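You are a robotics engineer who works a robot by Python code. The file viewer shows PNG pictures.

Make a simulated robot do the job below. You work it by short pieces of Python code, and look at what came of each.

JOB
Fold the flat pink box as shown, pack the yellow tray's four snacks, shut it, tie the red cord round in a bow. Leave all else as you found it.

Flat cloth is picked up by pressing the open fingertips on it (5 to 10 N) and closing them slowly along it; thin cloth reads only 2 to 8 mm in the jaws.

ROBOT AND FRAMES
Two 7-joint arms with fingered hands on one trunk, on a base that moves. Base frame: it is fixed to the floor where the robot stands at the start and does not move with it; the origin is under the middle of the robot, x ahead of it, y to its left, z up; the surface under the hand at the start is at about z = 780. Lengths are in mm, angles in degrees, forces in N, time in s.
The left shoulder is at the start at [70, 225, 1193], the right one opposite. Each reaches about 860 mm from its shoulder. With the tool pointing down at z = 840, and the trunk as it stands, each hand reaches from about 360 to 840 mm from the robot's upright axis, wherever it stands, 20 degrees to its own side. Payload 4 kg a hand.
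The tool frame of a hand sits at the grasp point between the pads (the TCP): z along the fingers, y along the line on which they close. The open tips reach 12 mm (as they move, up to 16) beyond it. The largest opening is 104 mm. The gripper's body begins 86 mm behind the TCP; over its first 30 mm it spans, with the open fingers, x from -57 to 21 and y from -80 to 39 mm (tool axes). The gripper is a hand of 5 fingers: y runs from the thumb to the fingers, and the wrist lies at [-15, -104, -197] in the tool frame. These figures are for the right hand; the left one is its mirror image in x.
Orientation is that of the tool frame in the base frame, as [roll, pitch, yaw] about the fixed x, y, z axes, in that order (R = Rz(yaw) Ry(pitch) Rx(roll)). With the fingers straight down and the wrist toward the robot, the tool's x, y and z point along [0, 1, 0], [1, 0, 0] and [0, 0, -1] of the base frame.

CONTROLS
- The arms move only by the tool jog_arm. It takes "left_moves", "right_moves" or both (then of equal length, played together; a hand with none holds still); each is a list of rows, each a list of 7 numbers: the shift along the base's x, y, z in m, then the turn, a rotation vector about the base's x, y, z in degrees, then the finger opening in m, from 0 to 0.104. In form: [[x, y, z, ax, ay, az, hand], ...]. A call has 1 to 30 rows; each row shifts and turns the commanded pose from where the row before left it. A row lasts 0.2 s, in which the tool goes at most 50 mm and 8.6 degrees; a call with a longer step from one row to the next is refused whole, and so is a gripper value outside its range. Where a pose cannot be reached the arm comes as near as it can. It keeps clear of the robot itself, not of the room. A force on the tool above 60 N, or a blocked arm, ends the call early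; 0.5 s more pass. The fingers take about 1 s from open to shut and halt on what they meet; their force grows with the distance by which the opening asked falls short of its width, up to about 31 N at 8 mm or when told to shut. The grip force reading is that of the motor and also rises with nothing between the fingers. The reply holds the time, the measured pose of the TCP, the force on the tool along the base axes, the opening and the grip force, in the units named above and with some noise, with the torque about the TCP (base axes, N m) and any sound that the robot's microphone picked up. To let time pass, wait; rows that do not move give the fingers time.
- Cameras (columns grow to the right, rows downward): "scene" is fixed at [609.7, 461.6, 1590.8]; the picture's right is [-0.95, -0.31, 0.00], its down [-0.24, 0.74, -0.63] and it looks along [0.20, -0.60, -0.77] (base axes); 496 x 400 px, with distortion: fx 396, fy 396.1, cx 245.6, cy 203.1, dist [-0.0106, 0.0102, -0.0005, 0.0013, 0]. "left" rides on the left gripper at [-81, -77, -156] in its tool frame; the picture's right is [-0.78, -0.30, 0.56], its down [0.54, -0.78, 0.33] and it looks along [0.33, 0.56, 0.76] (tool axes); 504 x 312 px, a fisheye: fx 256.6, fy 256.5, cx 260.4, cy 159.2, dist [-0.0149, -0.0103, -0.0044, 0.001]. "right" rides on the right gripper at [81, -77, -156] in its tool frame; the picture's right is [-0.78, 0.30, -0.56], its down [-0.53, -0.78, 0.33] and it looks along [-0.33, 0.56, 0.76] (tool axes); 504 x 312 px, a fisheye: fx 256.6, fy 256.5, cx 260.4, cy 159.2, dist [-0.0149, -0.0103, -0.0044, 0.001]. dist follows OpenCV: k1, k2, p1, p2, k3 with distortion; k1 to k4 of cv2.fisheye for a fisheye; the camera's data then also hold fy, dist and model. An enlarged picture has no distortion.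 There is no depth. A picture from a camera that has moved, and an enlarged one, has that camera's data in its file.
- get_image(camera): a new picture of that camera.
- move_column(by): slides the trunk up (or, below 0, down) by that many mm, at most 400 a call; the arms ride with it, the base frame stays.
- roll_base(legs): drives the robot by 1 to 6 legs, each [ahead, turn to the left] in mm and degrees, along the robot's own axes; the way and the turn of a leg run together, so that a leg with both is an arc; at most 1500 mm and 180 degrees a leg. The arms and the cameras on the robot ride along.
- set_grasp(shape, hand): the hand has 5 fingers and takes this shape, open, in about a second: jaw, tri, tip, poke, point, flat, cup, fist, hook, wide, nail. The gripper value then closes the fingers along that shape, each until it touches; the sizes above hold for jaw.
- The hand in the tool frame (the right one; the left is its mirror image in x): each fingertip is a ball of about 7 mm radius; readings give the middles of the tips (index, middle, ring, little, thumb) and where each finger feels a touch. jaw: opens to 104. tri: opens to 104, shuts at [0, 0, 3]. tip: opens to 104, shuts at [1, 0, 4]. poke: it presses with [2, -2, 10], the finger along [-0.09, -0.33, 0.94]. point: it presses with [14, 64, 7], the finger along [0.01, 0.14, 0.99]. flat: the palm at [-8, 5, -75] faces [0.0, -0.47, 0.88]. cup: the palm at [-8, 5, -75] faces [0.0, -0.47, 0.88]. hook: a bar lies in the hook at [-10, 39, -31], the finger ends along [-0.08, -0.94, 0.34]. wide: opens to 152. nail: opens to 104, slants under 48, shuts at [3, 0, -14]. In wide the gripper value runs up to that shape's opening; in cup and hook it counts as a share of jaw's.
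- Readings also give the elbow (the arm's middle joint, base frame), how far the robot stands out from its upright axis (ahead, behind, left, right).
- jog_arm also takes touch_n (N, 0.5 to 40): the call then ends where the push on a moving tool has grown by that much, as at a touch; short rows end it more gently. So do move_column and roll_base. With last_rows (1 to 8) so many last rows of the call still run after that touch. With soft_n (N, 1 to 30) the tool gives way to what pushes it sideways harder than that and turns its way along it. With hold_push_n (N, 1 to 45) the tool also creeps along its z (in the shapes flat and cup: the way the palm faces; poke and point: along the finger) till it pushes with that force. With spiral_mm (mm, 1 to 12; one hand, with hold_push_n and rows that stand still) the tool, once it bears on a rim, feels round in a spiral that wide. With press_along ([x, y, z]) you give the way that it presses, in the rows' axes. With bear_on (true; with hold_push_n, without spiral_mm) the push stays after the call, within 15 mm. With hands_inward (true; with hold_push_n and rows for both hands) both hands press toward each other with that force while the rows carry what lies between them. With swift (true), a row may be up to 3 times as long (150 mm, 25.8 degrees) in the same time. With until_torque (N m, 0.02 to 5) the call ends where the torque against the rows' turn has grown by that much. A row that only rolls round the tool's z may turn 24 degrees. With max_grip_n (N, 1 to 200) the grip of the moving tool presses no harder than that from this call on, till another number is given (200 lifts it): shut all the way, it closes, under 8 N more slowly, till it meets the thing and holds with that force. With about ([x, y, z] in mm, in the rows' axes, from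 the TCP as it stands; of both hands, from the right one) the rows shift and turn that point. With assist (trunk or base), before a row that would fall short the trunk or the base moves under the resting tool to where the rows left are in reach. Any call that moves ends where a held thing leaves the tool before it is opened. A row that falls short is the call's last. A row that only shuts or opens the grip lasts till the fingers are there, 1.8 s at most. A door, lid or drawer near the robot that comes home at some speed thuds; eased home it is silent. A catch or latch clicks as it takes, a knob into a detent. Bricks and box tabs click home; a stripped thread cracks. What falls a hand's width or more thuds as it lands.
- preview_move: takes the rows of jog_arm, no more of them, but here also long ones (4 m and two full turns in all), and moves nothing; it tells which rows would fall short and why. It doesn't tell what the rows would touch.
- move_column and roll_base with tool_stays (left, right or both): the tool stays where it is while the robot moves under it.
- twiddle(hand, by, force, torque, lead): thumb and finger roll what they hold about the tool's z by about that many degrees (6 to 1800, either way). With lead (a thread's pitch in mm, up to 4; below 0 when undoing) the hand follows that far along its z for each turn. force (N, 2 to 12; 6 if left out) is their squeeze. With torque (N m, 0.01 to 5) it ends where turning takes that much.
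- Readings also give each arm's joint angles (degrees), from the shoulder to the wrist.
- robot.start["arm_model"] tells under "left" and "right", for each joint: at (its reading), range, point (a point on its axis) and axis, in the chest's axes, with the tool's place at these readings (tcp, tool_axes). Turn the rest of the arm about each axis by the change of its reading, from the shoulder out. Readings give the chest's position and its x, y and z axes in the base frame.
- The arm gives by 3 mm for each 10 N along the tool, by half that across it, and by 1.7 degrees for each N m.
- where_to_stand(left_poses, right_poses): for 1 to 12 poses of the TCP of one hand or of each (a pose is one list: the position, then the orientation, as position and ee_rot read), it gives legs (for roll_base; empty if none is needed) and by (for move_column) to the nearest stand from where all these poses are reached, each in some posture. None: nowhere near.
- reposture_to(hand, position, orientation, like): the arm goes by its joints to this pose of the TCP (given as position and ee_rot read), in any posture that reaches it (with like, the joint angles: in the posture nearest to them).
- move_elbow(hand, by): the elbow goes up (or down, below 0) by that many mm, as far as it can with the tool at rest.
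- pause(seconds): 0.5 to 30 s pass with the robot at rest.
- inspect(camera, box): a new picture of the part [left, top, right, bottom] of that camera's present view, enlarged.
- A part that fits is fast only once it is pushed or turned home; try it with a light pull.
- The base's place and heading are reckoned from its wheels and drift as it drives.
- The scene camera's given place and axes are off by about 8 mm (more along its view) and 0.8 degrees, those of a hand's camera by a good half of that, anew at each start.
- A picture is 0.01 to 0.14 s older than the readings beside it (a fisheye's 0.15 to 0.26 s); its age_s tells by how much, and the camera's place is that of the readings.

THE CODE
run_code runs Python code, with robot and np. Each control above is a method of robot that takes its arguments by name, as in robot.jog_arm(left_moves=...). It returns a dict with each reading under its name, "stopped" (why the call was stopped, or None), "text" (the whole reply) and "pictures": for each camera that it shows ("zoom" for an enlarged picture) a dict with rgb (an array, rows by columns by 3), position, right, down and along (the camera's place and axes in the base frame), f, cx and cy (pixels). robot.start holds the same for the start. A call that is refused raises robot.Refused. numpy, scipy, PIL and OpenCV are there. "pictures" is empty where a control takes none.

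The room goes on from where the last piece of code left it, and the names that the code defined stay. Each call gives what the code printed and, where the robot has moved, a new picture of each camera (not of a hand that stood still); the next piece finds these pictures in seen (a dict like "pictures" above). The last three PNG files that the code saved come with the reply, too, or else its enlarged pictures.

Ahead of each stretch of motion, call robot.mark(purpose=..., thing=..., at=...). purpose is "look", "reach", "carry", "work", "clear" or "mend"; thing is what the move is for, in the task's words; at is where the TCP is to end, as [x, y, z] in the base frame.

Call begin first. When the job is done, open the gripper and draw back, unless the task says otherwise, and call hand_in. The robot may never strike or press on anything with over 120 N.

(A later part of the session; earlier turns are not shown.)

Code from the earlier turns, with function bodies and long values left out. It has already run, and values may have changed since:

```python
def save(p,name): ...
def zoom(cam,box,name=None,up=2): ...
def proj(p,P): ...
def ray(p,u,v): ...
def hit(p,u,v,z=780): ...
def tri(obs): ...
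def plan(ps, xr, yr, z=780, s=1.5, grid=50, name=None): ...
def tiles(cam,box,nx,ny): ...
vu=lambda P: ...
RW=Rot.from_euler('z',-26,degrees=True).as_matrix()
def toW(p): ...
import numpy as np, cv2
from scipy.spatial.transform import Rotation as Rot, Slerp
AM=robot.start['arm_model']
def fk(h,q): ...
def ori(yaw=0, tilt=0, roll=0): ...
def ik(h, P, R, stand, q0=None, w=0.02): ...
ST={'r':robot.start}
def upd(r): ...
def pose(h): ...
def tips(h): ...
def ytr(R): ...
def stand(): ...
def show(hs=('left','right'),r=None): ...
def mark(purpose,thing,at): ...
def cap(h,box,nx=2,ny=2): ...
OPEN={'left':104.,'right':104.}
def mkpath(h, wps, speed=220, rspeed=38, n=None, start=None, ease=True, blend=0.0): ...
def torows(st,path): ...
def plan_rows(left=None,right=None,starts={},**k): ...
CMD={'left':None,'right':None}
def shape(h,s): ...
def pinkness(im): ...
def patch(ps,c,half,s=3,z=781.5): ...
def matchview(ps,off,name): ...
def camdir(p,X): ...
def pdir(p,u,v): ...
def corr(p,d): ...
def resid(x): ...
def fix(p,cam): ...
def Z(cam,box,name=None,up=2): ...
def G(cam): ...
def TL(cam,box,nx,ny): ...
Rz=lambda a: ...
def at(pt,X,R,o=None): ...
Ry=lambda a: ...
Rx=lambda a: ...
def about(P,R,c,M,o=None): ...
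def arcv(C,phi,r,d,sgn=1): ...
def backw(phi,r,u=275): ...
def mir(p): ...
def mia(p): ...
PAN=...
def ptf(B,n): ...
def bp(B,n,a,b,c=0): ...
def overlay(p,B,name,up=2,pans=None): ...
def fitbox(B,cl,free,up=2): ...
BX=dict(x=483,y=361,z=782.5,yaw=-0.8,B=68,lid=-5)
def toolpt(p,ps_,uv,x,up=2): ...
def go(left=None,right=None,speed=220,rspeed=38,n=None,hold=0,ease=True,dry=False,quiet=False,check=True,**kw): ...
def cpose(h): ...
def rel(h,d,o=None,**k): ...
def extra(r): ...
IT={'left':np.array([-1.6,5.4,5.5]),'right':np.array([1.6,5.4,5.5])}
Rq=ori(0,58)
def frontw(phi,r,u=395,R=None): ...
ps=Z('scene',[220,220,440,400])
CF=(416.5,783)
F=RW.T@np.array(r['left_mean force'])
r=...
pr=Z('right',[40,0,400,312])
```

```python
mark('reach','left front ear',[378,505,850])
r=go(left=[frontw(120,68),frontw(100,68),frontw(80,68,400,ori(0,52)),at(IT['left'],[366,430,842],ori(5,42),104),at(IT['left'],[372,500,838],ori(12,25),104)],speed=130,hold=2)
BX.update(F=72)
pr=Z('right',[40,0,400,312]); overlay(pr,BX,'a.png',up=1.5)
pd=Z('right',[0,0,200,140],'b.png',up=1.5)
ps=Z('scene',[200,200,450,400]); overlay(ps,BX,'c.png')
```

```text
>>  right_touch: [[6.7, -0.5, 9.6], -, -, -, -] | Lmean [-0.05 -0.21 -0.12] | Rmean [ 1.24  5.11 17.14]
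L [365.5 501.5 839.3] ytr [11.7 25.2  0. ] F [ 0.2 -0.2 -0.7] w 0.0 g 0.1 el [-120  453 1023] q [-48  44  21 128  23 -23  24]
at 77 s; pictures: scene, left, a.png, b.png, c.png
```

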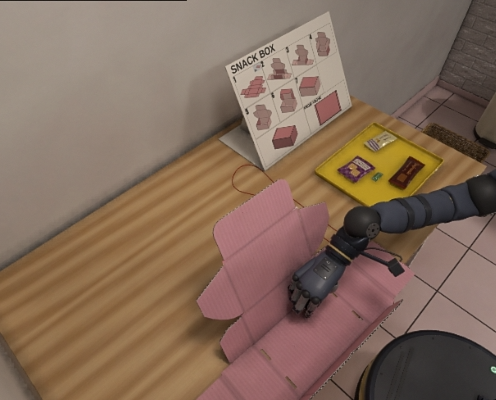

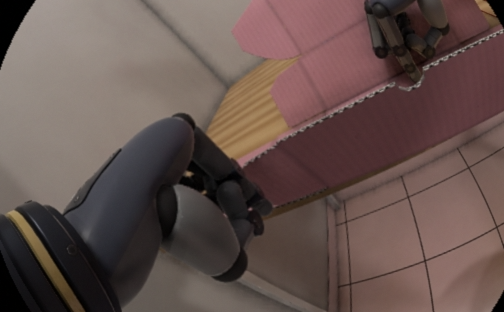

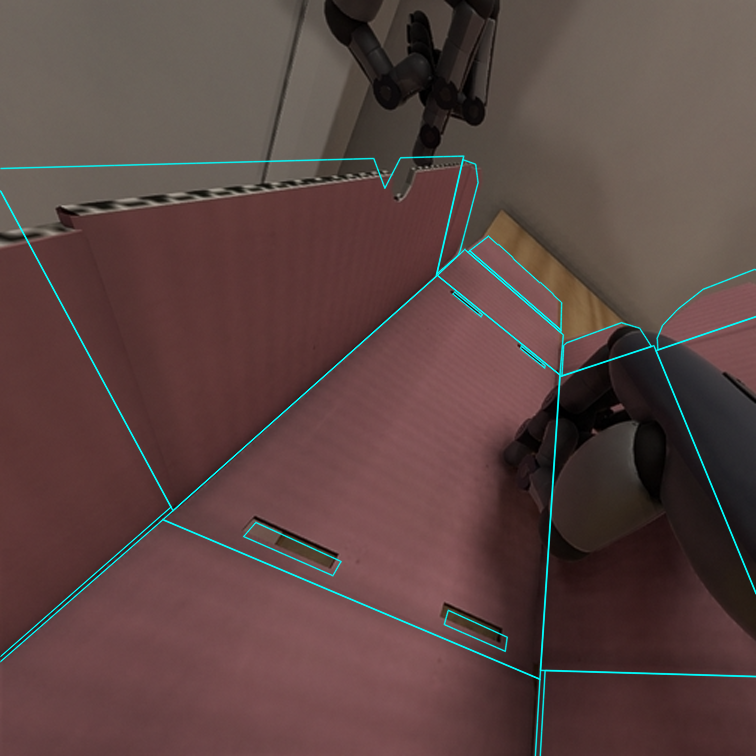

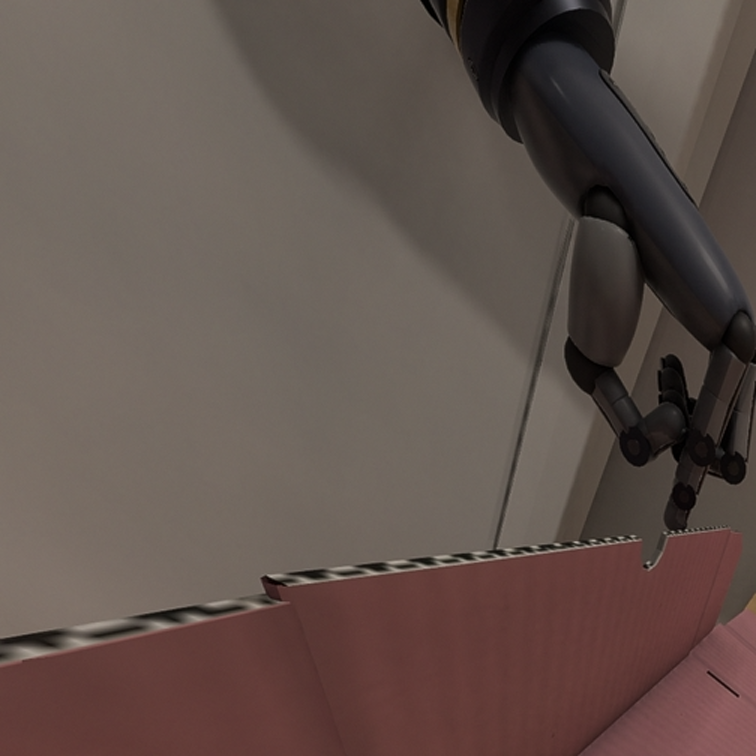

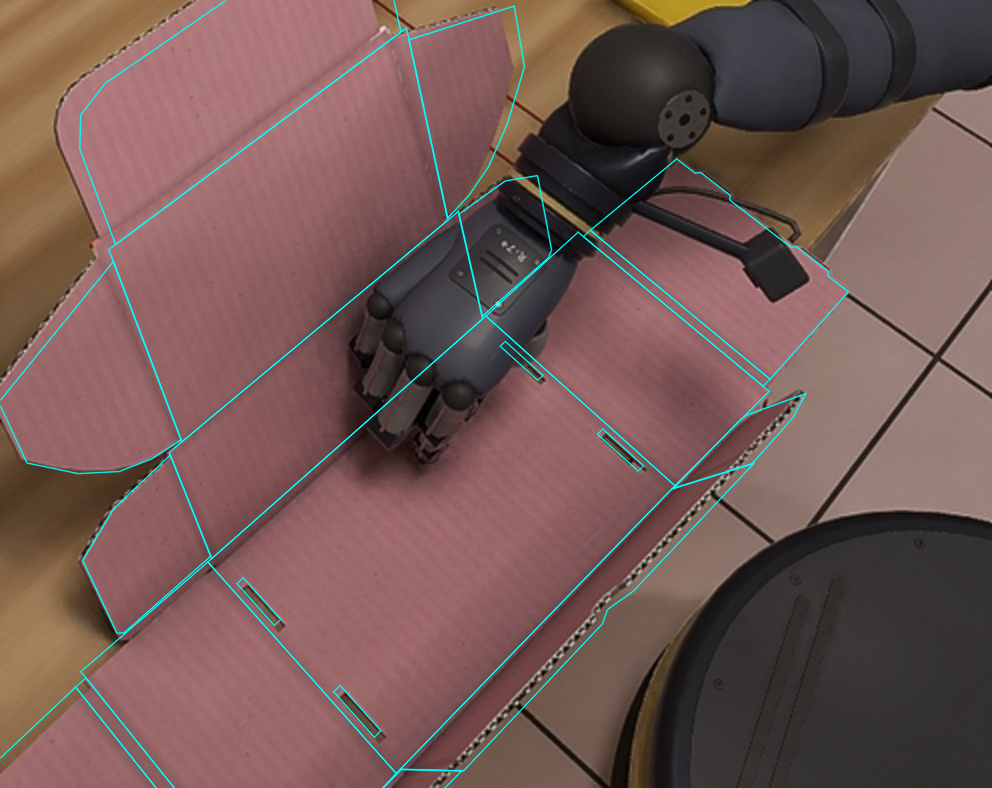

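```python
lib5=r'''
SHAPE={'left':'poke','right':'poke'}
def two(a,c,l1,l2,bend):
    a=np.array(a,float);c=np.array(c,float);d=np.linalg.norm(c-a);e=(c-a)/d;d=min(d,l1+l2-.01)
    x=(l1*l1-l2*l2+d*d)/(2*d); n=np.array(bend,float); n-=e*(n@e); n/=np.linalg.norm(n); return a+e*x+n*np.sqrt(max(0,l1*l1-x*x))
MCP=[(10,32,-78),(-10,36,-81),(-29,32,-80),(-46,22,-82),(8,-30,-91)]
def hand_sph(h,shape,o=104,ft=None):
    out=[]
    def cap_(n,a,b,r1,r2):
        a=np.array(a,float);b=np.array(b,float);k=max(2,int(np.linalg.norm(b-a)/7)+1)
        for t in np.linspace(0,1,k): out.append((n,a+(b-a)*t,r1+(r2-r1)*t))
    if ft is not None: T=np.array(ft,float)*([1,1,1] if h=='right' else [-1,1,1])
    elif shape=='poke': T=np.array([[1.6,5.4,5.5],[-8.6,-3,-43],[-25,-7,-52],[-38,-8.5,-56],[9.5,1.8,-39.5]])
    elif shape=='flat': T=np.array([[12,95.2,-23.3],[-10.9,101.5,-14],[-31.8,90.9,-16.8],[-53,73.3,-33.5],[47.1,52,-45.3]])
    elif shape in('jaw','wide'):
        s=o/104; T=np.array([[6,7,4],[-11,7,4],[-27,8,0],[-42,10,-12],[0,-8,3.]])*(1-s)+s*np.array([[6,59,3],[-11,59,4],[-28,60,0],[-43,57,-19],[0,-60,2.]])
        if o>104: T[:,2]-=(o-104)/48*16
    else:
        s=o/104; T=np.array([[3,7+52*s,4],[-8.6,-3,-43],[-25,-7,-52],[-38,-8.5,-56],[0,-8-52*s,3.]])
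    for i,n in enumerate(['index','middle','ring','little','thumb']):
        l1,l2=[(51,34),(55,40),(52,37),(42,33),(47,50)][i]
        if np.linalg.norm(T[i]-MCP[i])<70 and i<4: J=np.array([(6,12,-28),(-10,22,-28),(-27,20,-33),(-42,14,-44)][i],float)
        elif i==4 and shape=='poke': J=np.array([8,-42,-46.])
        else: J=two(MCP[i],T[i],l1,l2,(0,1,-.3) if i<4 else (0,-1,0))
        cap_(n,MCP[i],J,11 if i<4 else 15,9.5 if i<4 else 11)
        if i==4 and shape=='poke': cap_(n,J,(9,-12,-30),10,9); J=np.array([9,-12,-30.])
        cap_(n,J,T[i],9,7.3)
    for x in(2,-20,-40): cap_('palm',(x,22,-84),(x*0.7-4,-32,-112),15,19)
    out+=[('cuff',np.array([-15,-52,-128.]),36),('cuff',np.array([-15,-72,-154.]),42),('wrist',np.array([-15,-104,-197.]),52),('cam',np.array([85,-83,-165.]),23)]
    cap_('stalk',(10,-85,-170),(75,-83,-165),9,9)
    P=np.array([o_[1] for o_ in out])*([1,1,1] if h=='right' else [-1,1,1])
    return [o_[0] for o_ in out],P,np.array([o_[2] for o_ in out])
def polyd(Q,poly):
    poly=np.array(poly,float); A=poly; Bq=np.roll(poly,-1,0); q=Q[:,None,:2]; e=Bq-A
    t=np.clip(((q-A)*e).sum(-1)/(e*e).sum(-1),0,1); d=np.linalg.norm(q-(A+t[...,None]*e),axis=-1).min(1)
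    ins=(((A[:,1]>q[...,1])!=(Bq[:,1]>q[...,1]))&(q[...,0]<(e[:,0]*(q[...,1]-A[:,1])/(e[:,1]+1e-12)+A[:,0]))).sum(1)%2==1
    d[ins]=0; return np.hypot(d,np.maximum(np.abs(Q[:,2]+1.5)-1.5,0))
def boxd(X,lo,hi): return np.linalg.norm(np.maximum(np.maximum(np.array(lo)-X,X-np.array(hi)),0),axis=1)
ROOM={'door':([-650,640,0],[232,690,2000]),'handle':([30,580,980],[185,650,1100]),'wallL':([-2000,835,0],[2000,900,2500]),'wallB':([1095,-2000,0],[1200,2000,2500]),'table':([431,-380,755],[1085,830,780]),'tray':([533,-310,780],[780,2,797]),'sheet':([872,-335,780],[1070,98,1090])}
def clear(h,P,R,o=104,B=None,shape=None,thr=4,arm=True,other=None,skip=()):
    n,S,r=hand_sph(h,shape or SHAPE[h],o); X=P+S@R.T; n=list(n); out=[]; info=''
    if arm:
        q,e,el,wr=ik(h,P,R,stand(),ST['r'][h+'_joint angles']); info='e%.0f q6 %d el %s'%(e,q[5],np.round(el).astype(int))
        sh=fk(h,q)[2][1]; s=stand(); sh=Rz(s[2])@sh+np.array([s[0],s[1],s[3]])
        A=np.r_[np.linspace(sh,el,8),np.linspace(el,wr,9)[1:]]; X=np.r_[X,A]; r=np.r_[r,[60]*8,np.linspace(55,42,8)]; n+=['upper']*8+['fore']*8
    def rep(nm,d,t):
        seen_={}
        for i in np.argsort(d):
            if d[i]<t and n[i] not in seen_ and (n[i],nm) not in skip: seen_[n[i]]=1; out.append('%s-%s %.0f'%(n[i],nm,d[i]))
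    for nm,(lo,hi) in ROOM.items(): rep(nm,boxd(X,lo,hi)-r,thr if nm in('table','tray') else 30)
    if B is not None:
        for nm in PAN:
            Rp_,t=ptf(B,nm); rep(nm,polyd((X-t)@Rp_,PAN[nm][3])-r,thr)
    if other is not None:
        oh='left' if h=='right' else 'right'; n2,S2,r2=hand_sph(oh,other[3] if len(other)>3 else SHAPE[oh],other[2] if len(other)>2 else OPEN[oh]); X2=other[0]+S2@other[1].T
        rep('other',(np.linalg.norm(X[:,None]-X2[None],axis=2)-r2[None]).min(1)-r,12)
    return info+' | '+', '.join(out)
_shape0=shape
def shape(h,s):
    SHAPE[h]=s; return _shape0(h,s)
'''
exec(lib5)
BX.update(F=78,B=64,lid=0,x=481.5,y=361.5,yaw=-3.0)
def eartip(B,n,psi,wall,h=57,r=42,d=10.5):
    C=dict(B); C[n]=psi; C[n[0]]=wall; sa=-1 if n[0]=='F' else 1; sb=1 if n[1]=='L' else -1
    return bp(C,n,sa*(67.5+h),sb*(105.3+r),-d),C
oth=pose('right')
for psi,wall in[(0,78),(30,88),(60,85),(90,78),(120,72),(138,68)]:
    X,C=eartip(BX,'FL',psi,wall); w=at(IT['left'],X,ori(8,15)); print(psi,np.round(X),clear('left',w[0],w[1],B=C,other=oth))
for yaw,tilt,roll in[(-20,25,-15),(-40,30,-10),(-60,35,0),(0,20,-25)]:
    print(yaw,tilt,roll)
    for psi,wall in[(0,64),(30,76),(60,72),(90,64),(120,58),(138,55)]:
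        X,C=eartip(BX,'BL',psi,wall,h=50,r=48); C['FL']=75; w=at(IT['left'],X,ori(yaw,tilt,roll)); print('  ',psi,np.round(X),clear('left',w[0],w[1],B=C,other=oth))
```

```text
0 [400. 513. 837.] e0 q6 -54 el [-48 416 936] | index-FL -6
30 [432. 511. 841.] e0 q6 -56 el [-17 428 927] | index-FL -3
60 [447. 499. 843.] e0 q6 -57 el [ -3 431 922] | index-FL -3, thumb-FL 3
90 [449. 479. 848.] e0 q6 -59 el [ -2 426 919] | index-FL -2, thumb-FL 3
120 [441. 457. 851.] e0 q6 -59 el [-11 418 918] | index-FL 0
138 [430. 445. 850.] e0 q6 -59 el [-23 412 920] | index-FL 0
-20 25 -15
   0 [588. 509. 824.] e0 q6 -52 el [143 508 966] | fore-handle 2, upper-handle 13, index-BL -8
   30 [555. 510. 836.] e0 q6 -55 el [111 502 956] | fore-handle -1, upper-handle 21, index-BL -3
   60 [537. 497. 842.] e0 q6 -50 el [ 84 516 971] | fore-door 28, fore-handle -19, upper-handle 4, index-BL -1
   90 [534. 475. 849.] e0 q6 -51 el [ 78 504 959] | fore-handle -4, upper-handle 18, index-BL 0
   120 [540. 449. 851.] e0 q6 -45 el [ 77 515 970] | fore-handle -2, upper-handle 6, index-BL 0
   138 [549. 435. 847.] e0 q6 -48 el [ 87 494 949] | fore-handle 20, index-BL 0
-40 30 -10
   0 [588. 509. 824.] e0 q6 -77 el [208 487 966] | index-BL -8
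   30 [555. 510. 836.] e0 q6 -79 el [172 488 954] | fore-handle 22, index-BL -4
   60 [537. 497. 842.] e0 q6 -70 el [133 513 969] | fore-door 21, fore-handle -14, upper-handle 8, index-BL -1
   90 [534. 475. 849.] e0 q6 -68 el [122 507 962] | fore-door 29, fore-handle -7, upper-handle 15, index-BL 0
   120 [540. 449. 851.] e0 q6 -66 el [121 500 954] | fore-handle 6, upper-handle 24, index-BL 0
   138 [549. 435. 847.] e0 q6 -58 el [121 515 971] | fore-handle -4, upper-handle 5, index-BL 0
-60 35 0
   0 [588. 509. 824.] e0 q6 -96 el [ 298  491 1043] | index-BL -8
   30 [555. 510. 836.] e0 q6 -96 el [235 496 990] | index-BL -6
   60 [537. 497. 842.] e0 q6 -95 el [204 495 972] | fore-handle 25, upper-handle 28, index-BL -2
   90 [534. 475. 849.] e0 q6 -93 el [188 487 958] | fore-handle 28, index-BL 0
   120 [540. 449. 851.] e0 q6 -83 el [172 501 966] | fore-handle 12, upper-handle 20, index-BL 0
   138 [549. 435. 847.] e0 q6 -78 el [171 511 976] | fore-handle 5, upper-handle 9, index-BL 0
0 20 -25
   0 [588. 509. 824.] e0 q6 -39 el [115 513 968] | fore-handle -3, upper-handle 8, index-BL -7
   30 [555. 510. 836.] e0 q6 -39 el [ 79 520 975] | fore-handle -16, upper-handle 0, index-BL -1
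   60 [537. 497. 842.] e0 q6 -46 el [ 67 492 949] | fore-handle 8, index-BL 0
   90 [534. 475. 849.] e0 q6 -46 el [ 61 485 944] | fore-handle 19, index-BL 0
   120 [540. 449. 851.] e0 q6 -50 el [ 71 459 922] | index-BL 0
   138 [549. 435. 847.] e0 q6 -42 el [ 69 485 942] | index-BL 0
at 77 s; pictures: none, as the robot has not moved
```

```python
pz=zoom('left',[0,100,260,312]); p0=dict(robot.start['pictures']['left']); p0={k:p0[k] for k in('position','right','down','along')}; p0.update(f=pz['f'],cx=pz['cx'],cy=pz['cy']); p0=fix(toW(p0),'left')
def hitu(p,u,v,U,k=1):
    d=ray(p,u,v); return np.round(p['position']+d*(U-p['position'][k])/d[k])
for n,uv,U in[('plate1',(585,645),650),('plate2',(570,730),650),('root',(385,815),650),('lever',(395,950),595),('lever0',(400,790),595),('edge',(500,607),650),('floor',(985,405),650)]: print(n,hitu(p0,uv[0]/2,uv[1]/2,U))
pw=Z('right',[0,0,330,250],'a.png')
print(pw['f'])
```

```text
plate1 [144. 650. 939.]
plate2 [103. 650. 936.]
root [ 120.  650. 1024.]
lever [ 114.  595. 1025.]
lever0 [ 166.  595. 1042.]
edge [187. 650. 999.]
floor [181. 650.  28.]
117.5
at 77 s; pictures: a.png
```

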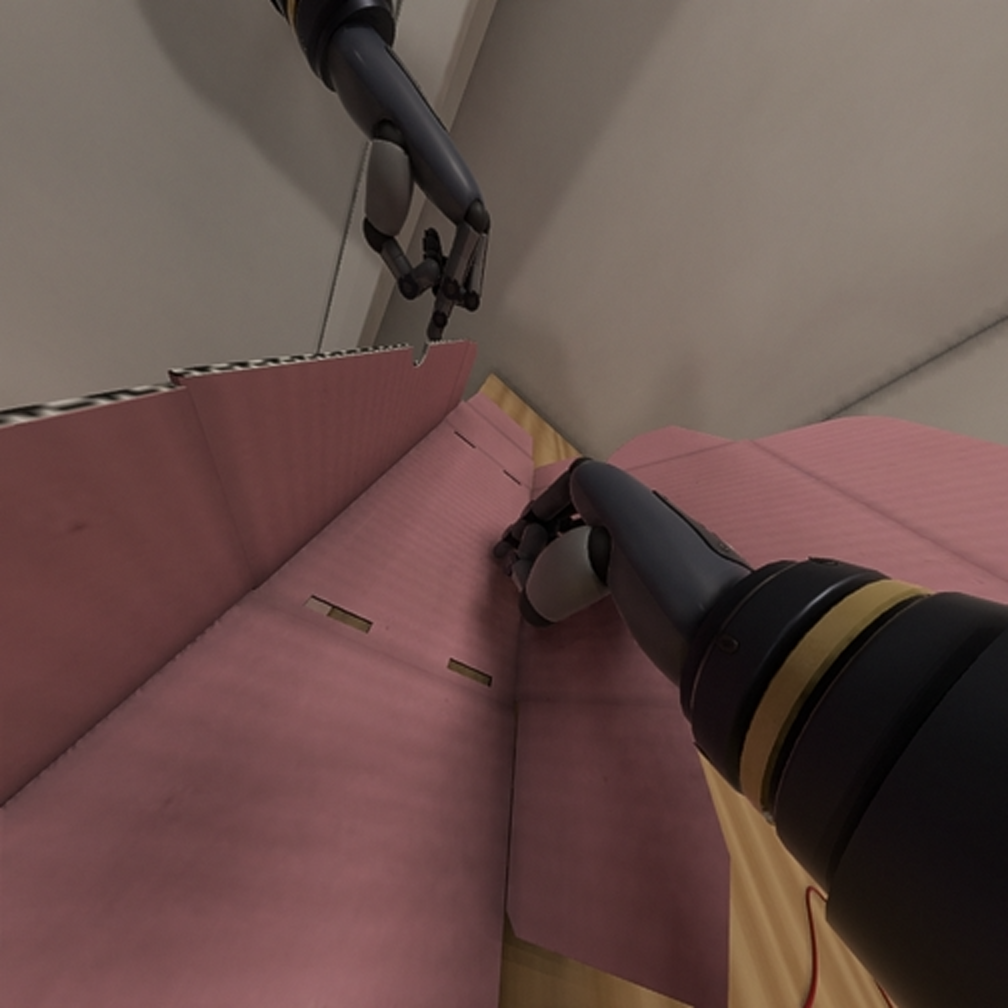

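```python
ROOM['handle']=([-15,595,1003],[135,660,1052]); ROOM['door']=([-650,648,0],[228,700,2000])
def track(h,q,poses,st=None):
    st=st or stand(); Rs=Rz(st[2]); c=np.array([st[0],st[1],st[3]]); rg=np.array(AM[h]['range']); q=np.array(q,float); out=[]
    for P,R in poses:
        Pc=Rs.T@(P-c); Rc=Rs.T@R
        for it in range(25):
            p,Rq,pts,ax=fk(h,q); e=np.r_[Pc-p,250*Rot.from_matrix(Rc@Rq.T).as_rotvec()]
            if np.linalg.norm(e)<0.2: break
            J=np.r_[np.cross(ax,p-pts).T,250*ax.T]; e=e*min(1,15/np.linalg.norm(e)); w=np.ones(7)
            for k in range(3):
                Jw=J*w; dq=np.degrees(w*(Jw.T@np.linalg.solve(Jw@Jw.T+25*np.eye(6),e)))
                bad=((q+dq<rg[:,0]+1.5)&(dq<0))|((q+dq>rg[:,1]-1.5)&(dq>0))
                if not bad.any(): break
                w[bad]=0
            q=q+dq
        out.append((q.copy(),np.linalg.norm(e),Rs@pts[3]+c,Rs@pts[5]+c,Rs@pts[1]+c))
    return out
def qpose(h,q):
    st=stand(); p,R,_,_=fk(h,q); return Rz(st[2])@p+np.array([st[0],st[1],st[3]]),Rz(st[2])@R
for h,qa,qb in[('left',[-30,28,-2,111,10,18,13],[-48,44,21,128,23,-23,24]),('left',[37,21,-15,116,21,-110,24],[45,9,-24,58,24,-63,0]),('left',[45,9,-24,58,24,-63,0],[-4,31,-15,124,22,-74,13]),('left',[-31,24,-7,118,8,-5,9],[-50,28,2,100,9,45,12]),('right',[21,4,-17,130,-2,-114,17],[18,24,-23,83,79,-61,-77]),('right',[25,30,-31,89,80,-62,-61],[32,0,-51,80,50,-50,-31])]:
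    st_,pa=mkpath(h,[qpose(h,qb)],start=qpose(h,qa),n=12); o=track(h,qa,[x[:2] for x in pa])[-1]
    print(np.round(o[0]-qb),np.round(o[2]-track(h,qb,[qpose(h,qb)])[0][2]))
```

```text
[ 0. -0. -0.  0.  0. -0. -0.] [-0. -0. -0.]
[ 0.  0. -0.  0.  0.  0.  0.] [-0.  1.  0.]
[ 0.  0. -0.  0.  0.  0.  0.] [0. 0. 0.]
[-0.  0. -0.  0.  0.  0. -0.] [-0.  1.  0.]
[-1. -3.  5.  0. -3. -3. -1.] [-8. 14. -8.]
[-2. -2.  3.  0. -2. -2. -2.] [-12.   7.  -6.]
at 77 s; pictures: none, as the robot has not moved
```

```python
lib6=r'''
def sim(h,wps,Bs=None,shape=None,other=None,thr=3,q0=None,start=None,skip=(),st=None,o0=None,verbose=True):
    q=np.array(ST['r'][h+'_joint angles'] if q0 is None else q0,float); cur=start or pose(h); o_prev=OPEN[h] if o0 is None else o0
    for k,w in enumerate(wps):
        sv=OPEN[h]; OPEN[h]=o_prev; _,pa=mkpath(h,[w],start=cur,speed=75,rspeed=30,ease=False); OPEN[h]=sv
        tr=track(h,q,[x[:2] for x in pa],st); B=(Bs[k] if isinstance(Bs,list) else Bs); best={}
        moving=isinstance(Bs,list) and k>0 and Bs[k] is not Bs[k-1]
        for j,((P,R,o),(q,e,el,wr,sh)) in enumerate(zip(pa,tr)):
            n,S,r=hand_sph(h,shape or SHAPE[h],o); X=np.r_[P+S@R.T,np.linspace(sh,el,8),np.linspace(el,wr,9)[1:]]; r=np.r_[r,[58]*8,np.linspace(52,40,8)]; n=n+['upper']*8+['fore']*8
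            def rep(nm,d,t):
                for i in np.where(d<t)[0]:
                    key=n[i]+'-'+nm
                    if key not in skip: best[key]=min(best.get(key,99),d[i])
            for nm,(lo,hi) in ROOM.items(): rep(nm,boxd(X,lo,hi)-r,thr if nm in('table','tray') else 35)
            if B is not None and (not moving or j==len(pa)-1):
                for nm in PAN:
                    Rp_,t=ptf(B,nm); rep(nm,polyd((X-t)@Rp_,PAN[nm][3])-r,thr)
            if other is not None:
                oh='left' if h=='right' else 'right'; n2,S2,r2=hand_sph(oh,other[3] if len(other)>3 else SHAPE[oh],other[2] if len(other)>2 else OPEN[oh]); X2=other[0]+S2@other[1].T
                rep('other',(np.linalg.norm(X[:,None]-X2[None],axis=2)-r2[None]).min(1)-r,12)
        cur=pa[-1][:2]; o_prev=pa[-1][2]; emax=max(t[1] for t in tr)
        if verbose: print(' ',k,np.round(cur[0]).astype(int),'q',np.round(q).astype(int),'el',np.round(el).astype(int),('ERR %.0f'%emax if emax>1 else ''),', '.join('%s %.0f'%kv for kv in best.items()))
    return q,cur
'''
exec(lib6)
iL=IT['left']; iR=IT['right']
W1=[];B1=[]
for psi,wall in[(0,78),(30,88),(60,86),(90,80),(118,74),(140,70)]:
    X,C=eartip(BX,'FL',psi,wall); W1.append(at(iL,X,ori(10,15),104)); B1.append(C)
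q1,c1=sim('left',W1,B1,other=oth)
Cb=dict(BX,FL=75)
W2=[at(iL,[440,455,885],ori(5,18),104),at(iL,[500,560,885],ori(-30,28),104),at(iL,[585,575,835],ori(-58,38),104),at(iL,[596,545,824],ori(-62,38),104)];B2=[Cb]*4
for psi,wall,yaw,tilt in[(0,64,-62,38),(30,76,-52,32),(60,74,-40,26),(90,66,-28,20),(118,60,-18,16),(140,57,-12,15)]:
    X,C=eartip(Cb,'BL',psi,wall,h=48 if psi<40 else 54,r=48 if psi<40 else 44); W2.append(at(iL,X,ori(yaw,tilt),104)); B2.append(C)
q2,c2=sim('left',W2,B2,other=oth,q0=q1,start=c1)
```

```text
0 [393 514 841] q [-40  57  17 126  32 -35  28] el [ -67  517 1048]  index-FL -6, fore-handle 29
  1 [425 512 845] q [-28  59   8 123  31 -39  30] el [ -35  529 1036]  upper-handle 11, fore-handle 18, index-FL -3
  2 [441 499 846] q [-22  58   3 123  29 -42  31] el [ -19  528 1022]  upper-handle 9, fore-handle 19, index-FL -3, thumb-FL 2
  3 [445 479 851] q [-19  55   1 126  26 -46  32] el [ -13  522 1009]  upper-handle 12, fore-handle 24, index-FL -2, thumb-FL 3
  4 [437 459 854] q [-20  53   1 130  23 -49  34] el [ -18  513 1001]  upper-handle 19, fore-handle 33, index-FL 0
  5 [425 445 853] q [-23  52   1 133  20 -50  35] el [-29 505 998]  upper-handle 28, index-FL 0
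  0 [433 456 889] q [-26  59   8 133  29 -44  32] el [ -30  531 1034]  upper-handle 8, fore-handle 21
  1 [494 565 887] q [-60 118   6  85  48  46  39] el [ 162  591 1253]  upper-handle -9, fore-handle -2, upper-door -9, fore-door -21
  2 [582 582 836] q [-64 135  -7  50  63  71  27] el [ 220  571 1265] ERR 15 upper-door 5, fore-door -25, wrist-wallL 20, fore-wallL 20
  3 [594 552 825] q [-64 136  -1  53  56  69  27] el [ 252  553 1277] ERR 15 fore-door 13, wrist-wallL 28, fore-wallL 26, upper-door 25
  4 [585 517 823] q [-64 144 -13  59  72  73  19] el [ 250  555 1276] ERR 15 upper-door 34, fore-door 27, index-BL -8
  5 [551 517 835] q [-64 132   4  84  50  53  33] el [ 234  564 1270] ERR 15 upper-door 26, fore-door 28, index-BL -8
  6 [535 501 847] q [-64 132   4  89  59  45  30] el [ 234  564 1270] ERR 15 upper-door 26, fore-door 28, index-BL -4
  7 [531 479 854] q [-64 135   3  96  80  36  20] el [ 251  553 1280] ERR 15 upper-door 26, fore-door 32, index-BL -2
  8 [537 456 856] q [-62 134   9 105 109  24  -4] el [ 241  557 1284]  upper-door 34, index-BL 0
  9 [546 439 852] q [-62 141   8 108 130  29 -15] el [ 275  533 1296]  index-BL 0
at 77 s; pictures: none, as the robot has not moved
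```

```python
def elbow_q(h,q,dz):
    q=np.array(q,float); z0=fk(h,q)[2][3][2]; P,R=qpose(h,q); rg=np.array(AM[h]['range'])
    for i in range(400):
        p,Rq,pts,ax=fk(h,q); J=np.r_[np.cross(ax,p-pts).T,250*ax.T]; nv=np.linalg.svd(J)[2][-1]
        s=np.sign(fk(h,q+nv*.1)[2][3][2]-pts[3][2])*np.sign(dz); q2=track(h,q+nv*s,[(P,R)])[0][0]; z=fk(h,q2)[2][3][2]
        if (z-pts[3][2])*np.sign(dz)<0.05 or (q2<rg[:,0]+2).any() or (q2>rg[:,1]-2).any(): break
        q=q2
        if abs(z-z0)>=abs(dz): break
    return q
for dz in(-50,-75):
    q0=elbow_q('left',ST['r']['left_joint angles'],dz); print(dz,np.round(q0),np.round(track('left',q0,[pose('left')])[0][2]))
    q1,c1=sim('left',W1,B1,other=oth,q0=q0,skip=('index-FL',))
    W2[:3]=[at(iL,[445,455,885],ori(0,14),104),at(iL,[510,545,880],ori(-35,20),104),at(iL,[585,572,835],ori(-58,34),104)]
    q2,c2=sim('left',W2,B2,other=oth,q0=q1,start=c1,skip=('index-BL',))
```

```text
-50 [-41.  31.  25. 128.  42. -31.  -3.] [-111.  396.  972.]
  0 [393 514 841] q [-30  39  21 126  42 -48   3] el [-63 448 966]  
  1 [425 512 845] q [-22  40  16 123  39 -51   6] el [-30 458 953]  
  2 [441 499 846] q [-18  38  12 123  35 -54   8] el [-13 456 943]  thumb-FL 2
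  3 [445 479 851] q [-17  36  10 126  32 -56  10] el [ -7 448 935]  thumb-FL 3
  4 [437 459 854] q [-18  35   9 130  28 -58  12] el [-13 437 930]  
  5 [425 445 853] q [-21  33   9 133  26 -58  12] el [-25 426 929]  
  0 [438 457 889] q [-16  44  12 130  44 -59   6] el [ -7 484 964]  
  1 [505 550 883] q [ 13  52  -1  84 100 -66 -62] el [  93  540 1000]  upper-handle -3, fore-handle -17, fore-door 3
  2 [582 579 837] q [  57   34  -16   12  100  -95 -112] el [ 285  512 1060] ERR 15 fore-door 3, upper-handle 1, fore-handle -8, wrist-wallL 29
  3 [594 552 825] q [  56   32  -14   12  100  -97 -114] el [ 291  501 1050] ERR 15 wrist-wallL 34
  4 [585 517 823] q [  55   30  -13   12  100  -98 -114] el [ 296  492 1042] ERR 15 
  5 [551 517 835] q [ 29  38  -6  55 104 -84 -90] el [188 504 974]  
  6 [535 501 847] q [ 15  42  -2  80  99 -67 -70] el [121 506 961]  fore-handle 35
  7 [531 479 854] q [  8  45  -4  96  83 -55 -46] el [ 90 510 964]  fore-handle 31
  8 [537 456 856] q [  8  44  -7 105  64 -53 -22] el [ 89 506 960]  
  9 [546 439 852] q [  8  41  -9 108  51 -54 -10] el [ 98 491 946]  
-75 [-38.  24.  27. 128.  47. -37. -13.] [-100.  365.  947.]
  0 [393 514 841] q [-26  31  24 126  43 -54  -5] el [-50 416 936]  
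  1 [425 512 845] q [-19  32  19 123  40 -56  -2] el [-17 426 925]  
  2 [441 499 846] q [-16  31  16 123  36 -58   0] el [  0 424 917]  thumb-FL 2
  3 [445 479 851] q [-15  29  13 126  32 -61   2] el [  4 415 911]  thumb-FL 3
  4 [437 459 854] q [-17  27  13 130  29 -62   4] el [ -3 403 908]  
  5 [425 445 853] q [-19  26  12 133  27 -62   4] el [-15 392 908]  
  0 [438 457 889] q [-14  36  15 130  44 -65  -1] el [  5 451 932]  
  1 [505 550 883] q [ 13  47   5  84  94 -72 -61] el [103 524 979]  fore-handle 1, fore-door 12, upper-handle 17
  2 [582 579 837] q [  57   34  -11   12   95  -96 -112] el [ 285  511 1059] ERR 15 fore-door 12, upper-handle 19, fore-handle 9, wrist-wallL 29
  3 [594 552 825] q [  56   31   -9   12   95  -97 -114] el [ 292  500 1049] ERR 15 wrist-wallL 34
  4 [585 517 823] q [  55   29   -8   12   95  -98 -114] el [ 297  491 1042] ERR 15 
  5 [551 517 835] q [ 29  35   0  55  99 -87 -89] el [194 494 967]  
  6 [535 501 847] q [ 15  38   3  80  93 -72 -70] el [130 490 946]  
  7 [531 479 854] q [  8  39   2  96  79 -62 -47] el [ 99 487 942]  
  8 [537 456 856] q [  7  37  -1 105  61 -59 -26] el [ 98 478 934]  
  9 [546 439 852] q [  7  34  -3 108  49 -60 -15] el [105 462 922]
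at 77 s; pictures: none, as the robot has not moved
```

```python
q0=elbow_q('left',ST['r']['left_joint angles'],-90); print(np.round(q0))
q1,c1=sim('left',W1,B1,q0=q0,verbose=False)
def evalpose(h,w,B,q,start,shape=None,o=104):
    _,pa=mkpath(h,[w],start=start,speed=150,rspeed=50,ease=False); tr=track(h,q,[x[:2] for x in pa]); qq,e,el,wr,sh=tr[-1]
    n,S,r=hand_sph(h,shape or SHAPE[h],o); X=w[0]+S@w[1].T; d={}
    for nm in PAN:
        Rp_,t=ptf(B,nm); d[nm]=(polyd((X-t)@Rp_,PAN[nm][3])-r).min()
    dr=99
    for qq_,e_,el_,wr_,sh_ in tr:
        A=np.r_[np.linspace(sh_,el_,8),np.linspace(el_,wr_,9)[1:]]; ra=np.r_[[58]*8,np.linspace(52,45,8)]
        dr=min([dr]+[(boxd(A,*ROOM[k])-ra).min() for k in('door','handle','wallL')])
    return e,dr,d,qq,el
X,C=eartip(Cb,'BL',0,64,h=40,r=52,d=13); print(np.round(X))
for yaw in(10,-10,-30):
  for tilt in(-10,5,20):
    for roll in(-15,-28,-40):
        e,dr,d,qq,el=evalpose('left',at(iL,X,ori(yaw,tilt,roll),104),C,q1,c1)
        print(yaw,tilt,roll,'e%.0f room %.0f BL %.0f DL %.0f'%(e,dr,d['BL'],d['DL']),np.round(el),round(qq[5]))
```

```text
[-35.  20.  29. 128.  49. -41. -19.]
[586. 514. 814.]
10 -10 -15 e0 room 99 BL 2 DL 4 [223. 456. 947.] -83
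10 -10 -28 e0 room 99 BL 2 DL 20 [227. 464. 956.] -82
10 -10 -40 e0 room 90 BL 2 DL 36 [236. 470. 966.] -83
10 5 -15 e0 room 99 BL -5 DL 5 [173. 439. 917.] -69
10 5 -28 e0 room 99 BL -5 DL 22 [176. 445. 922.] -69
10 5 -40 e0 room 89 BL -3 DL 38 [184. 448. 926.] -70
10 20 -15 e0 room 99 BL -8 DL 19 [128. 415. 896.] -51
10 20 -28 e0 room 99 BL -8 DL 31 [133. 418. 898.] -53
10 20 -40 e0 room 94 BL -6 DL 42 [142. 417. 899.] -55
-10 -10 -15 e0 room 87 BL 3 DL -6 [245. 476. 977.] -85
-10 -10 -28 e0 room 83 BL 3 DL 13 [ 269.  480. 1000.] -88
-10 -10 -40 e0 room 81 BL 3 DL 28 [ 313.  483. 1053.] -90
-10 5 -15 e0 room 88 BL -4 DL -3 [193. 473. 948.] -73
-10 5 -28 e0 room 84 BL -2 DL 12 [215. 476. 960.] -78
-10 5 -40 e0 room 77 BL -0 DL 29 [241. 480. 977.] -83
-10 20 -15 e0 room 84 BL -9 DL 17 [149. 461. 926.] -59
-10 20 -28 e0 room 78 BL -7 DL 27 [171. 460. 930.] -66
-10 20 -40 e0 room 72 BL -5 DL 38 [192. 461. 938.] -72
-30 -10 -15 e0 room 68 BL 3 DL -14 [ 278.  482. 1010.] -89
-30 -10 -28 e1 room 68 BL 3 DL 4 [ 345.  468. 1088.] -90
-30 -10 -40 e15 room 68 BL 3 DL 23 [ 322.  477. 1058.] -97
-30 5 -15 e0 room 67 BL -4 DL -8 [235. 489. 983.] -82
-30 5 -28 e0 room 70 BL 0 DL 3 [ 280.  487. 1017.] -89
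-30 5 -40 e15 room 70 BL 3 DL 19 [ 310.  485. 1053.] -92
-30 20 -15 e0 room 68 BL -8 DL 13 [201. 485. 961.] -74
-30 20 -28 e0 room 67 BL -5 DL 18 [237. 485. 981.] -82
-30 20 -40 e0 room 63 BL -1 DL 30 [ 287.  489. 1028.] -89
at 77 s; pictures: none, as the robot has not moved
```

```python
mark('work','left front ear',W1[-1][0])
r=upd(robot.move_elbow(hand='left',by=-88)); extra(r); show(('left',)); CMD['left']=None
r=go(left=[at(iL,[385,512,837],ori(10,17),104)]+W1,speed=90,hold=6); show(('right',))
BX.update(FL=125,F=72)
pr=Z('right',[120,0,400,200]); overlay(pr,BX,'a.png',up=1.5)
pl=Z('left',[190,60,400,280]); overlay(pl,BX,'b.png',up=1.5)
```

```text
>>  right_touch: [[5.7, -1.8, 10.1], -, -, -, -]
L [365.6 501.  839.5] ytr [11.6 25.3  0. ] F [0.  0.1 0.3] w 0.0 g 0.2 el [-94 354 939] q [-36  22  28 128  48 -39 -17]
  >>  left_touch: [[-4.9, 8.5, 5.6], -, -, -, -] | right_touch: [[8.7, -13.2, 3.8], -, -, -, -] | Lmean [-0.96 -0.25  0.43] | Rmean [ 1.45 -2.33 17.34]
L [425.  442.7 853.6] ytr [10.3 14.8 -0.1] F [-1.4  0.6 -0.2] w 0.0 g 0.1 el [-12 380 902] q [-19  24  13 132  27 -63   2]
R [516.3 336.8 791.4] ytr [90.1 18.5  0.2] F [ 1.2 -4.9 17.7] w 0.0 g 0.1 el [396 -97 920] q [ 32   0 -51  78  52 -49 -34]
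at 83 s; pictures: scene, right, left, a.png, b.png
```

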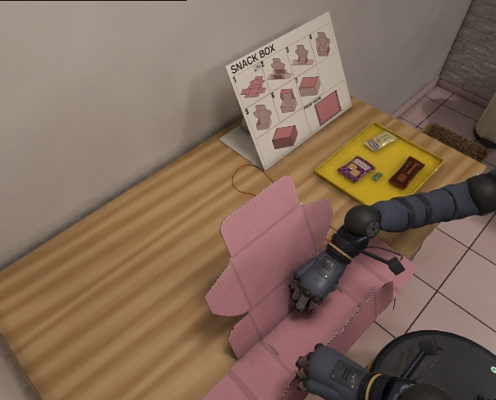

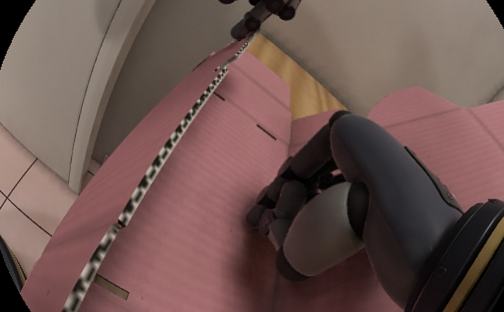

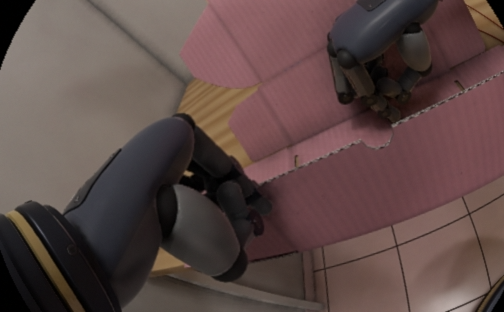

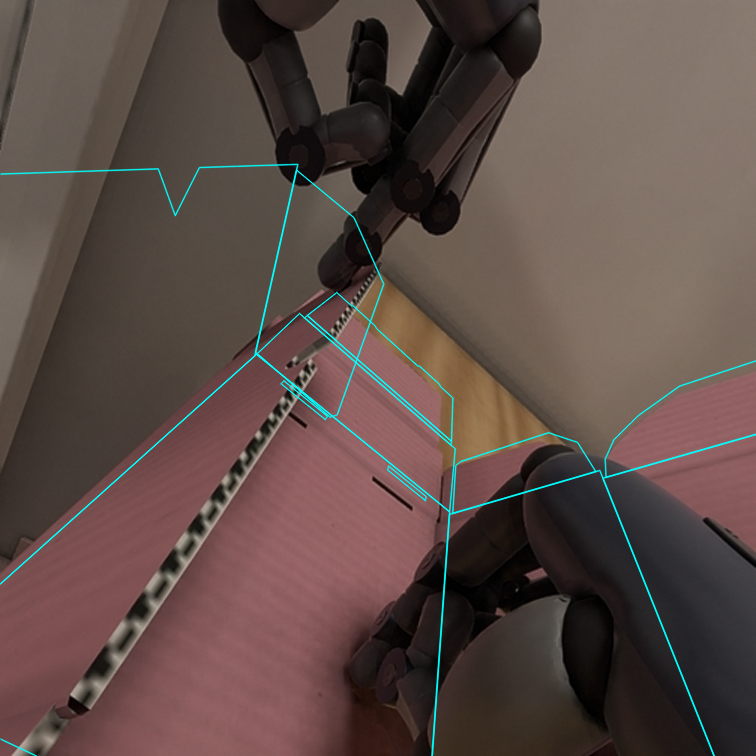

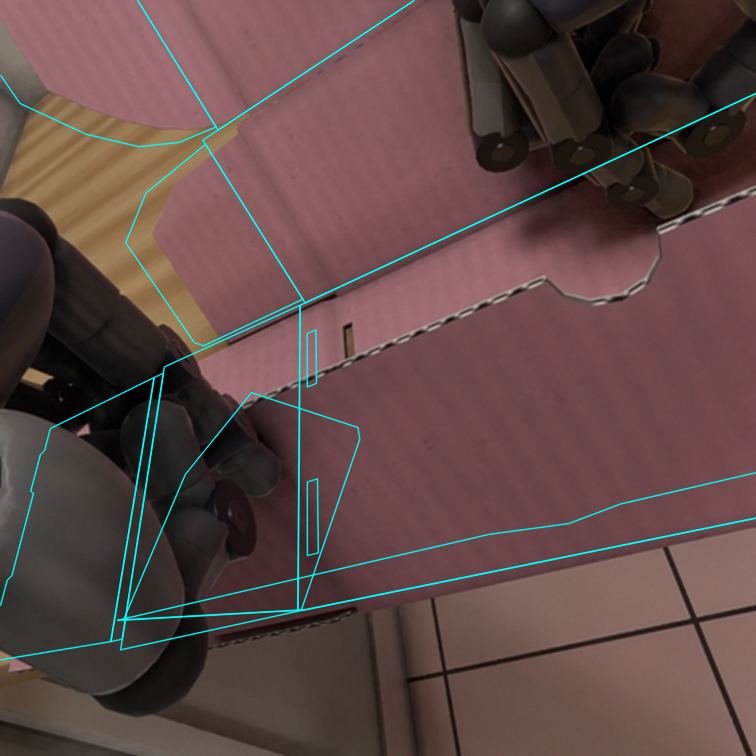

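```python
mark('mend','left front ear',[385,500,800])
r=go(left=[at(iL,[400,452,848],ori(10,20),104),at(iL,[368,480,825],ori(10,35),104),at(iL,[372,500,803],ori(10,42),104)],speed=110,hold=2); show(('right',)); print(np.round(tips('right')[0],1))
BX.update(FL=10,F=78,y=343)
ps=Z('scene',[200,200,450,400]); overlay(ps,BX,'a.png')
pr=Z('right',[40,0,400,312]); overlay(pr,BX,'b.png',up=1.5)
```

```text
>>  right_touch: [[8.4, -13.2, 4.5], -, -, -, -] | Lmean [0.   0.04 0.02] | Rmean [ 0.57 -3.97 18.14]
L [363.6 502.1 801.9] ytr [ 9.6 41.8 -0.1] F [ 0.6 -0.4  0.9] w 0.0 g 0.0 el [-120  440 1015] q [-48  42  10 114  56  13 -17]
R [516.4 337.4 791.2] ytr [90.  18.5 -0.2] F [ 0.2 -4.7 17.3] w 0.0 g 0.1 el [395 -99 920] q [ 32   0 -51  78  52 -48 -34]
[511.2 323.9 790.2]
at 85 s; pictures: scene, left, a.png, b.png
```

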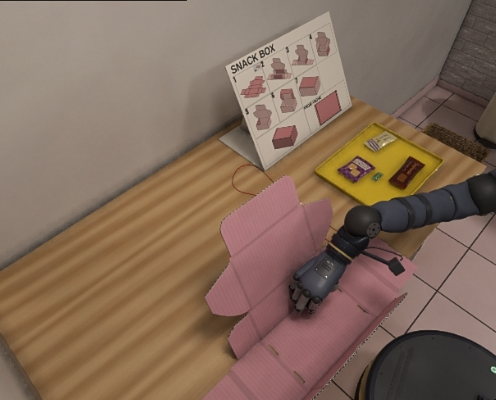

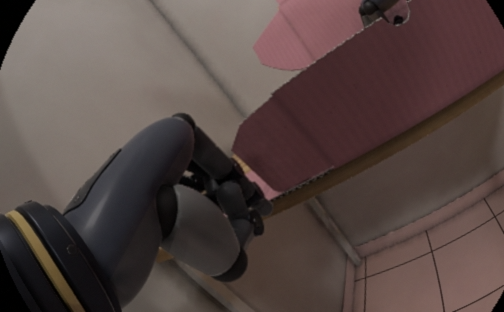

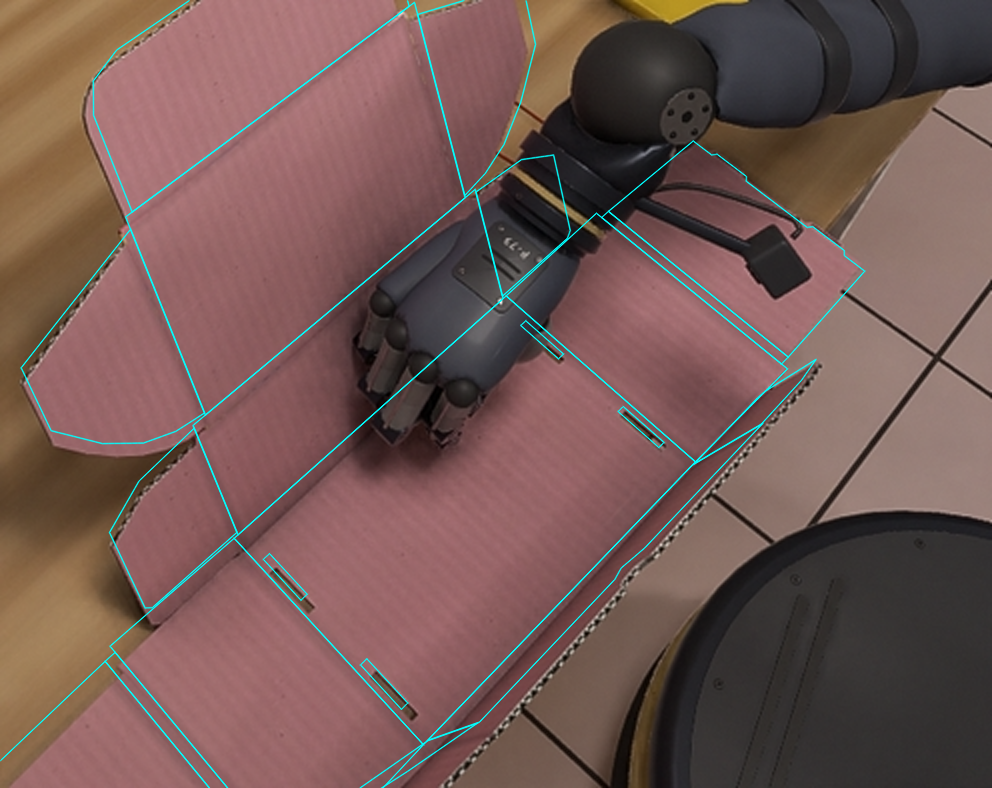

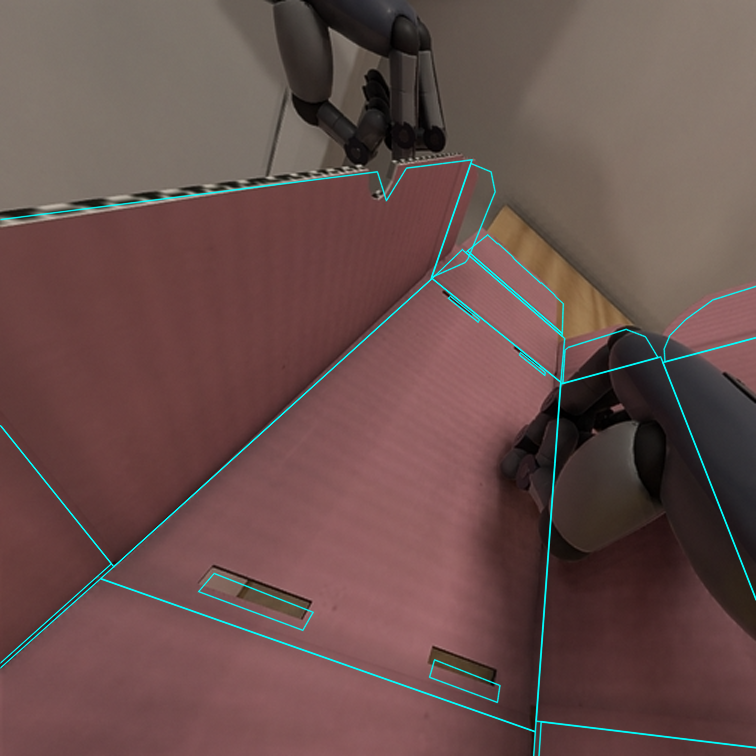

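```python
SLOT={'LF':(-35.3,102),'LR':(35.3,102),'RF':(-35.3,-102),'RR':(35.3,-102)}
BX['z']=783
fitbox(BX,[(ps,(291,589),'base',SLOT['LR']),(ps,(394,697),'base',SLOT['LF']),(ps,(642,431),'base',SLOT['RF']),(ps,(543,343),'base',SLOT['RR'])],['x','y','yaw'])
BX.update(FL=0,F=77,B=65)
oth=pose('right')
W1=[];B1=[]
for psi,wall,h,r_,o in[(0,78,17,53,(10,40,0)),(25,86,17,53,(10,38,-5)),(50,85,19,52,(10,32,-12)),(72,82,26,50,(10,24,-16)),(92,78,42,46,(10,18,-14)),(112,73,55,44,(10,14,-6)),(130,68,57,44,(10,12,0)),(146,64,57,44,(10,12,0))]:
    X,C=eartip(BX,'FL',psi,wall,h=h,r=r_); W1.append(at(iL,X,ori(*o),104)); B1.append(C)
q1,c1=sim('left',W1,B1,other=oth)
```

```text
{'x': 476.8, 'y': 344.5, 'yaw': -1.6} res [0.4 0.7 0.8 1. ]
  0 [392 505 798] q [-40  38  10 113  57   4 -20] el [-102  428  985]  index-FL 0, middle-FL 1
  1 [418 504 802] q [-34  36  10 112  59  -4 -18] el [-81 425 965]  index-FL 0
  2 [437 493 806] q [-28  32  13 113  57 -20 -12] el [-57 412 941]  index-FL 0
  3 [446 477 817] q [-23  32  14 115  53 -36  -3] el [-35 415 930]  index-FL 0, thumb-FL 1
  4 [442 461 837] q [-20  32  14 121  46 -48   5] el [-24 422 929]  thumb-F -6, index-FL 0, thumb-FL -9
  5 [432 445 853] q [-19  32  12 129  35 -59  10] el [-16 424 926]  index-FL 0
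  6 [421 431 855] q [-18  31   8 134  26 -65  12] el [-15 419 922]  index-FL 0
  7 [410 421 853] q [-21  30   8 136  24 -64  12] el [-27 410 923]  index-FL 0
at 85 s; pictures: none, as the robot has not moved
```

```python
mark('work','left front ear',W1[-1][0])
r=go(left=W1[:4],speed=70,hold=2); show(('right',))
C=dict(B1[3]); 
pl=Z('left',[190,60,400,280]); overlay(pl,C,'a.png',up=1.5)
pr=Z('right',[120,0,400,200]); overlay(pr,C,'b.png',up=1.5)
```

```text
>>  left_touch: [[-7.5, 1.9, 4.5], -, -, -, -] | right_touch: [[8.7, -11.4, 4.7], -, -, -, -] | Lmean [-0.73  0.74 -0.19] | Rmean [-0.49 -7.36 19.06]
L [446.4 475.6 818.6] ytr [ 10.2  24.3 -15.5] F [-1.3  1.   0.1] w 0.0 g 0.0 el [-32 404 925] q [-23  29  15 116  52 -37  -4]
R [515.1 336.9 790.6] ytr [90.1 18.4 -0.1] F [-0.1 -7.7 19.2] w 0.0 g 0.1 el [395 -99 922] q [ 32   0 -51  78  52 -49 -34]
at 87 s; pictures: scene, left, a.png, b.png
```

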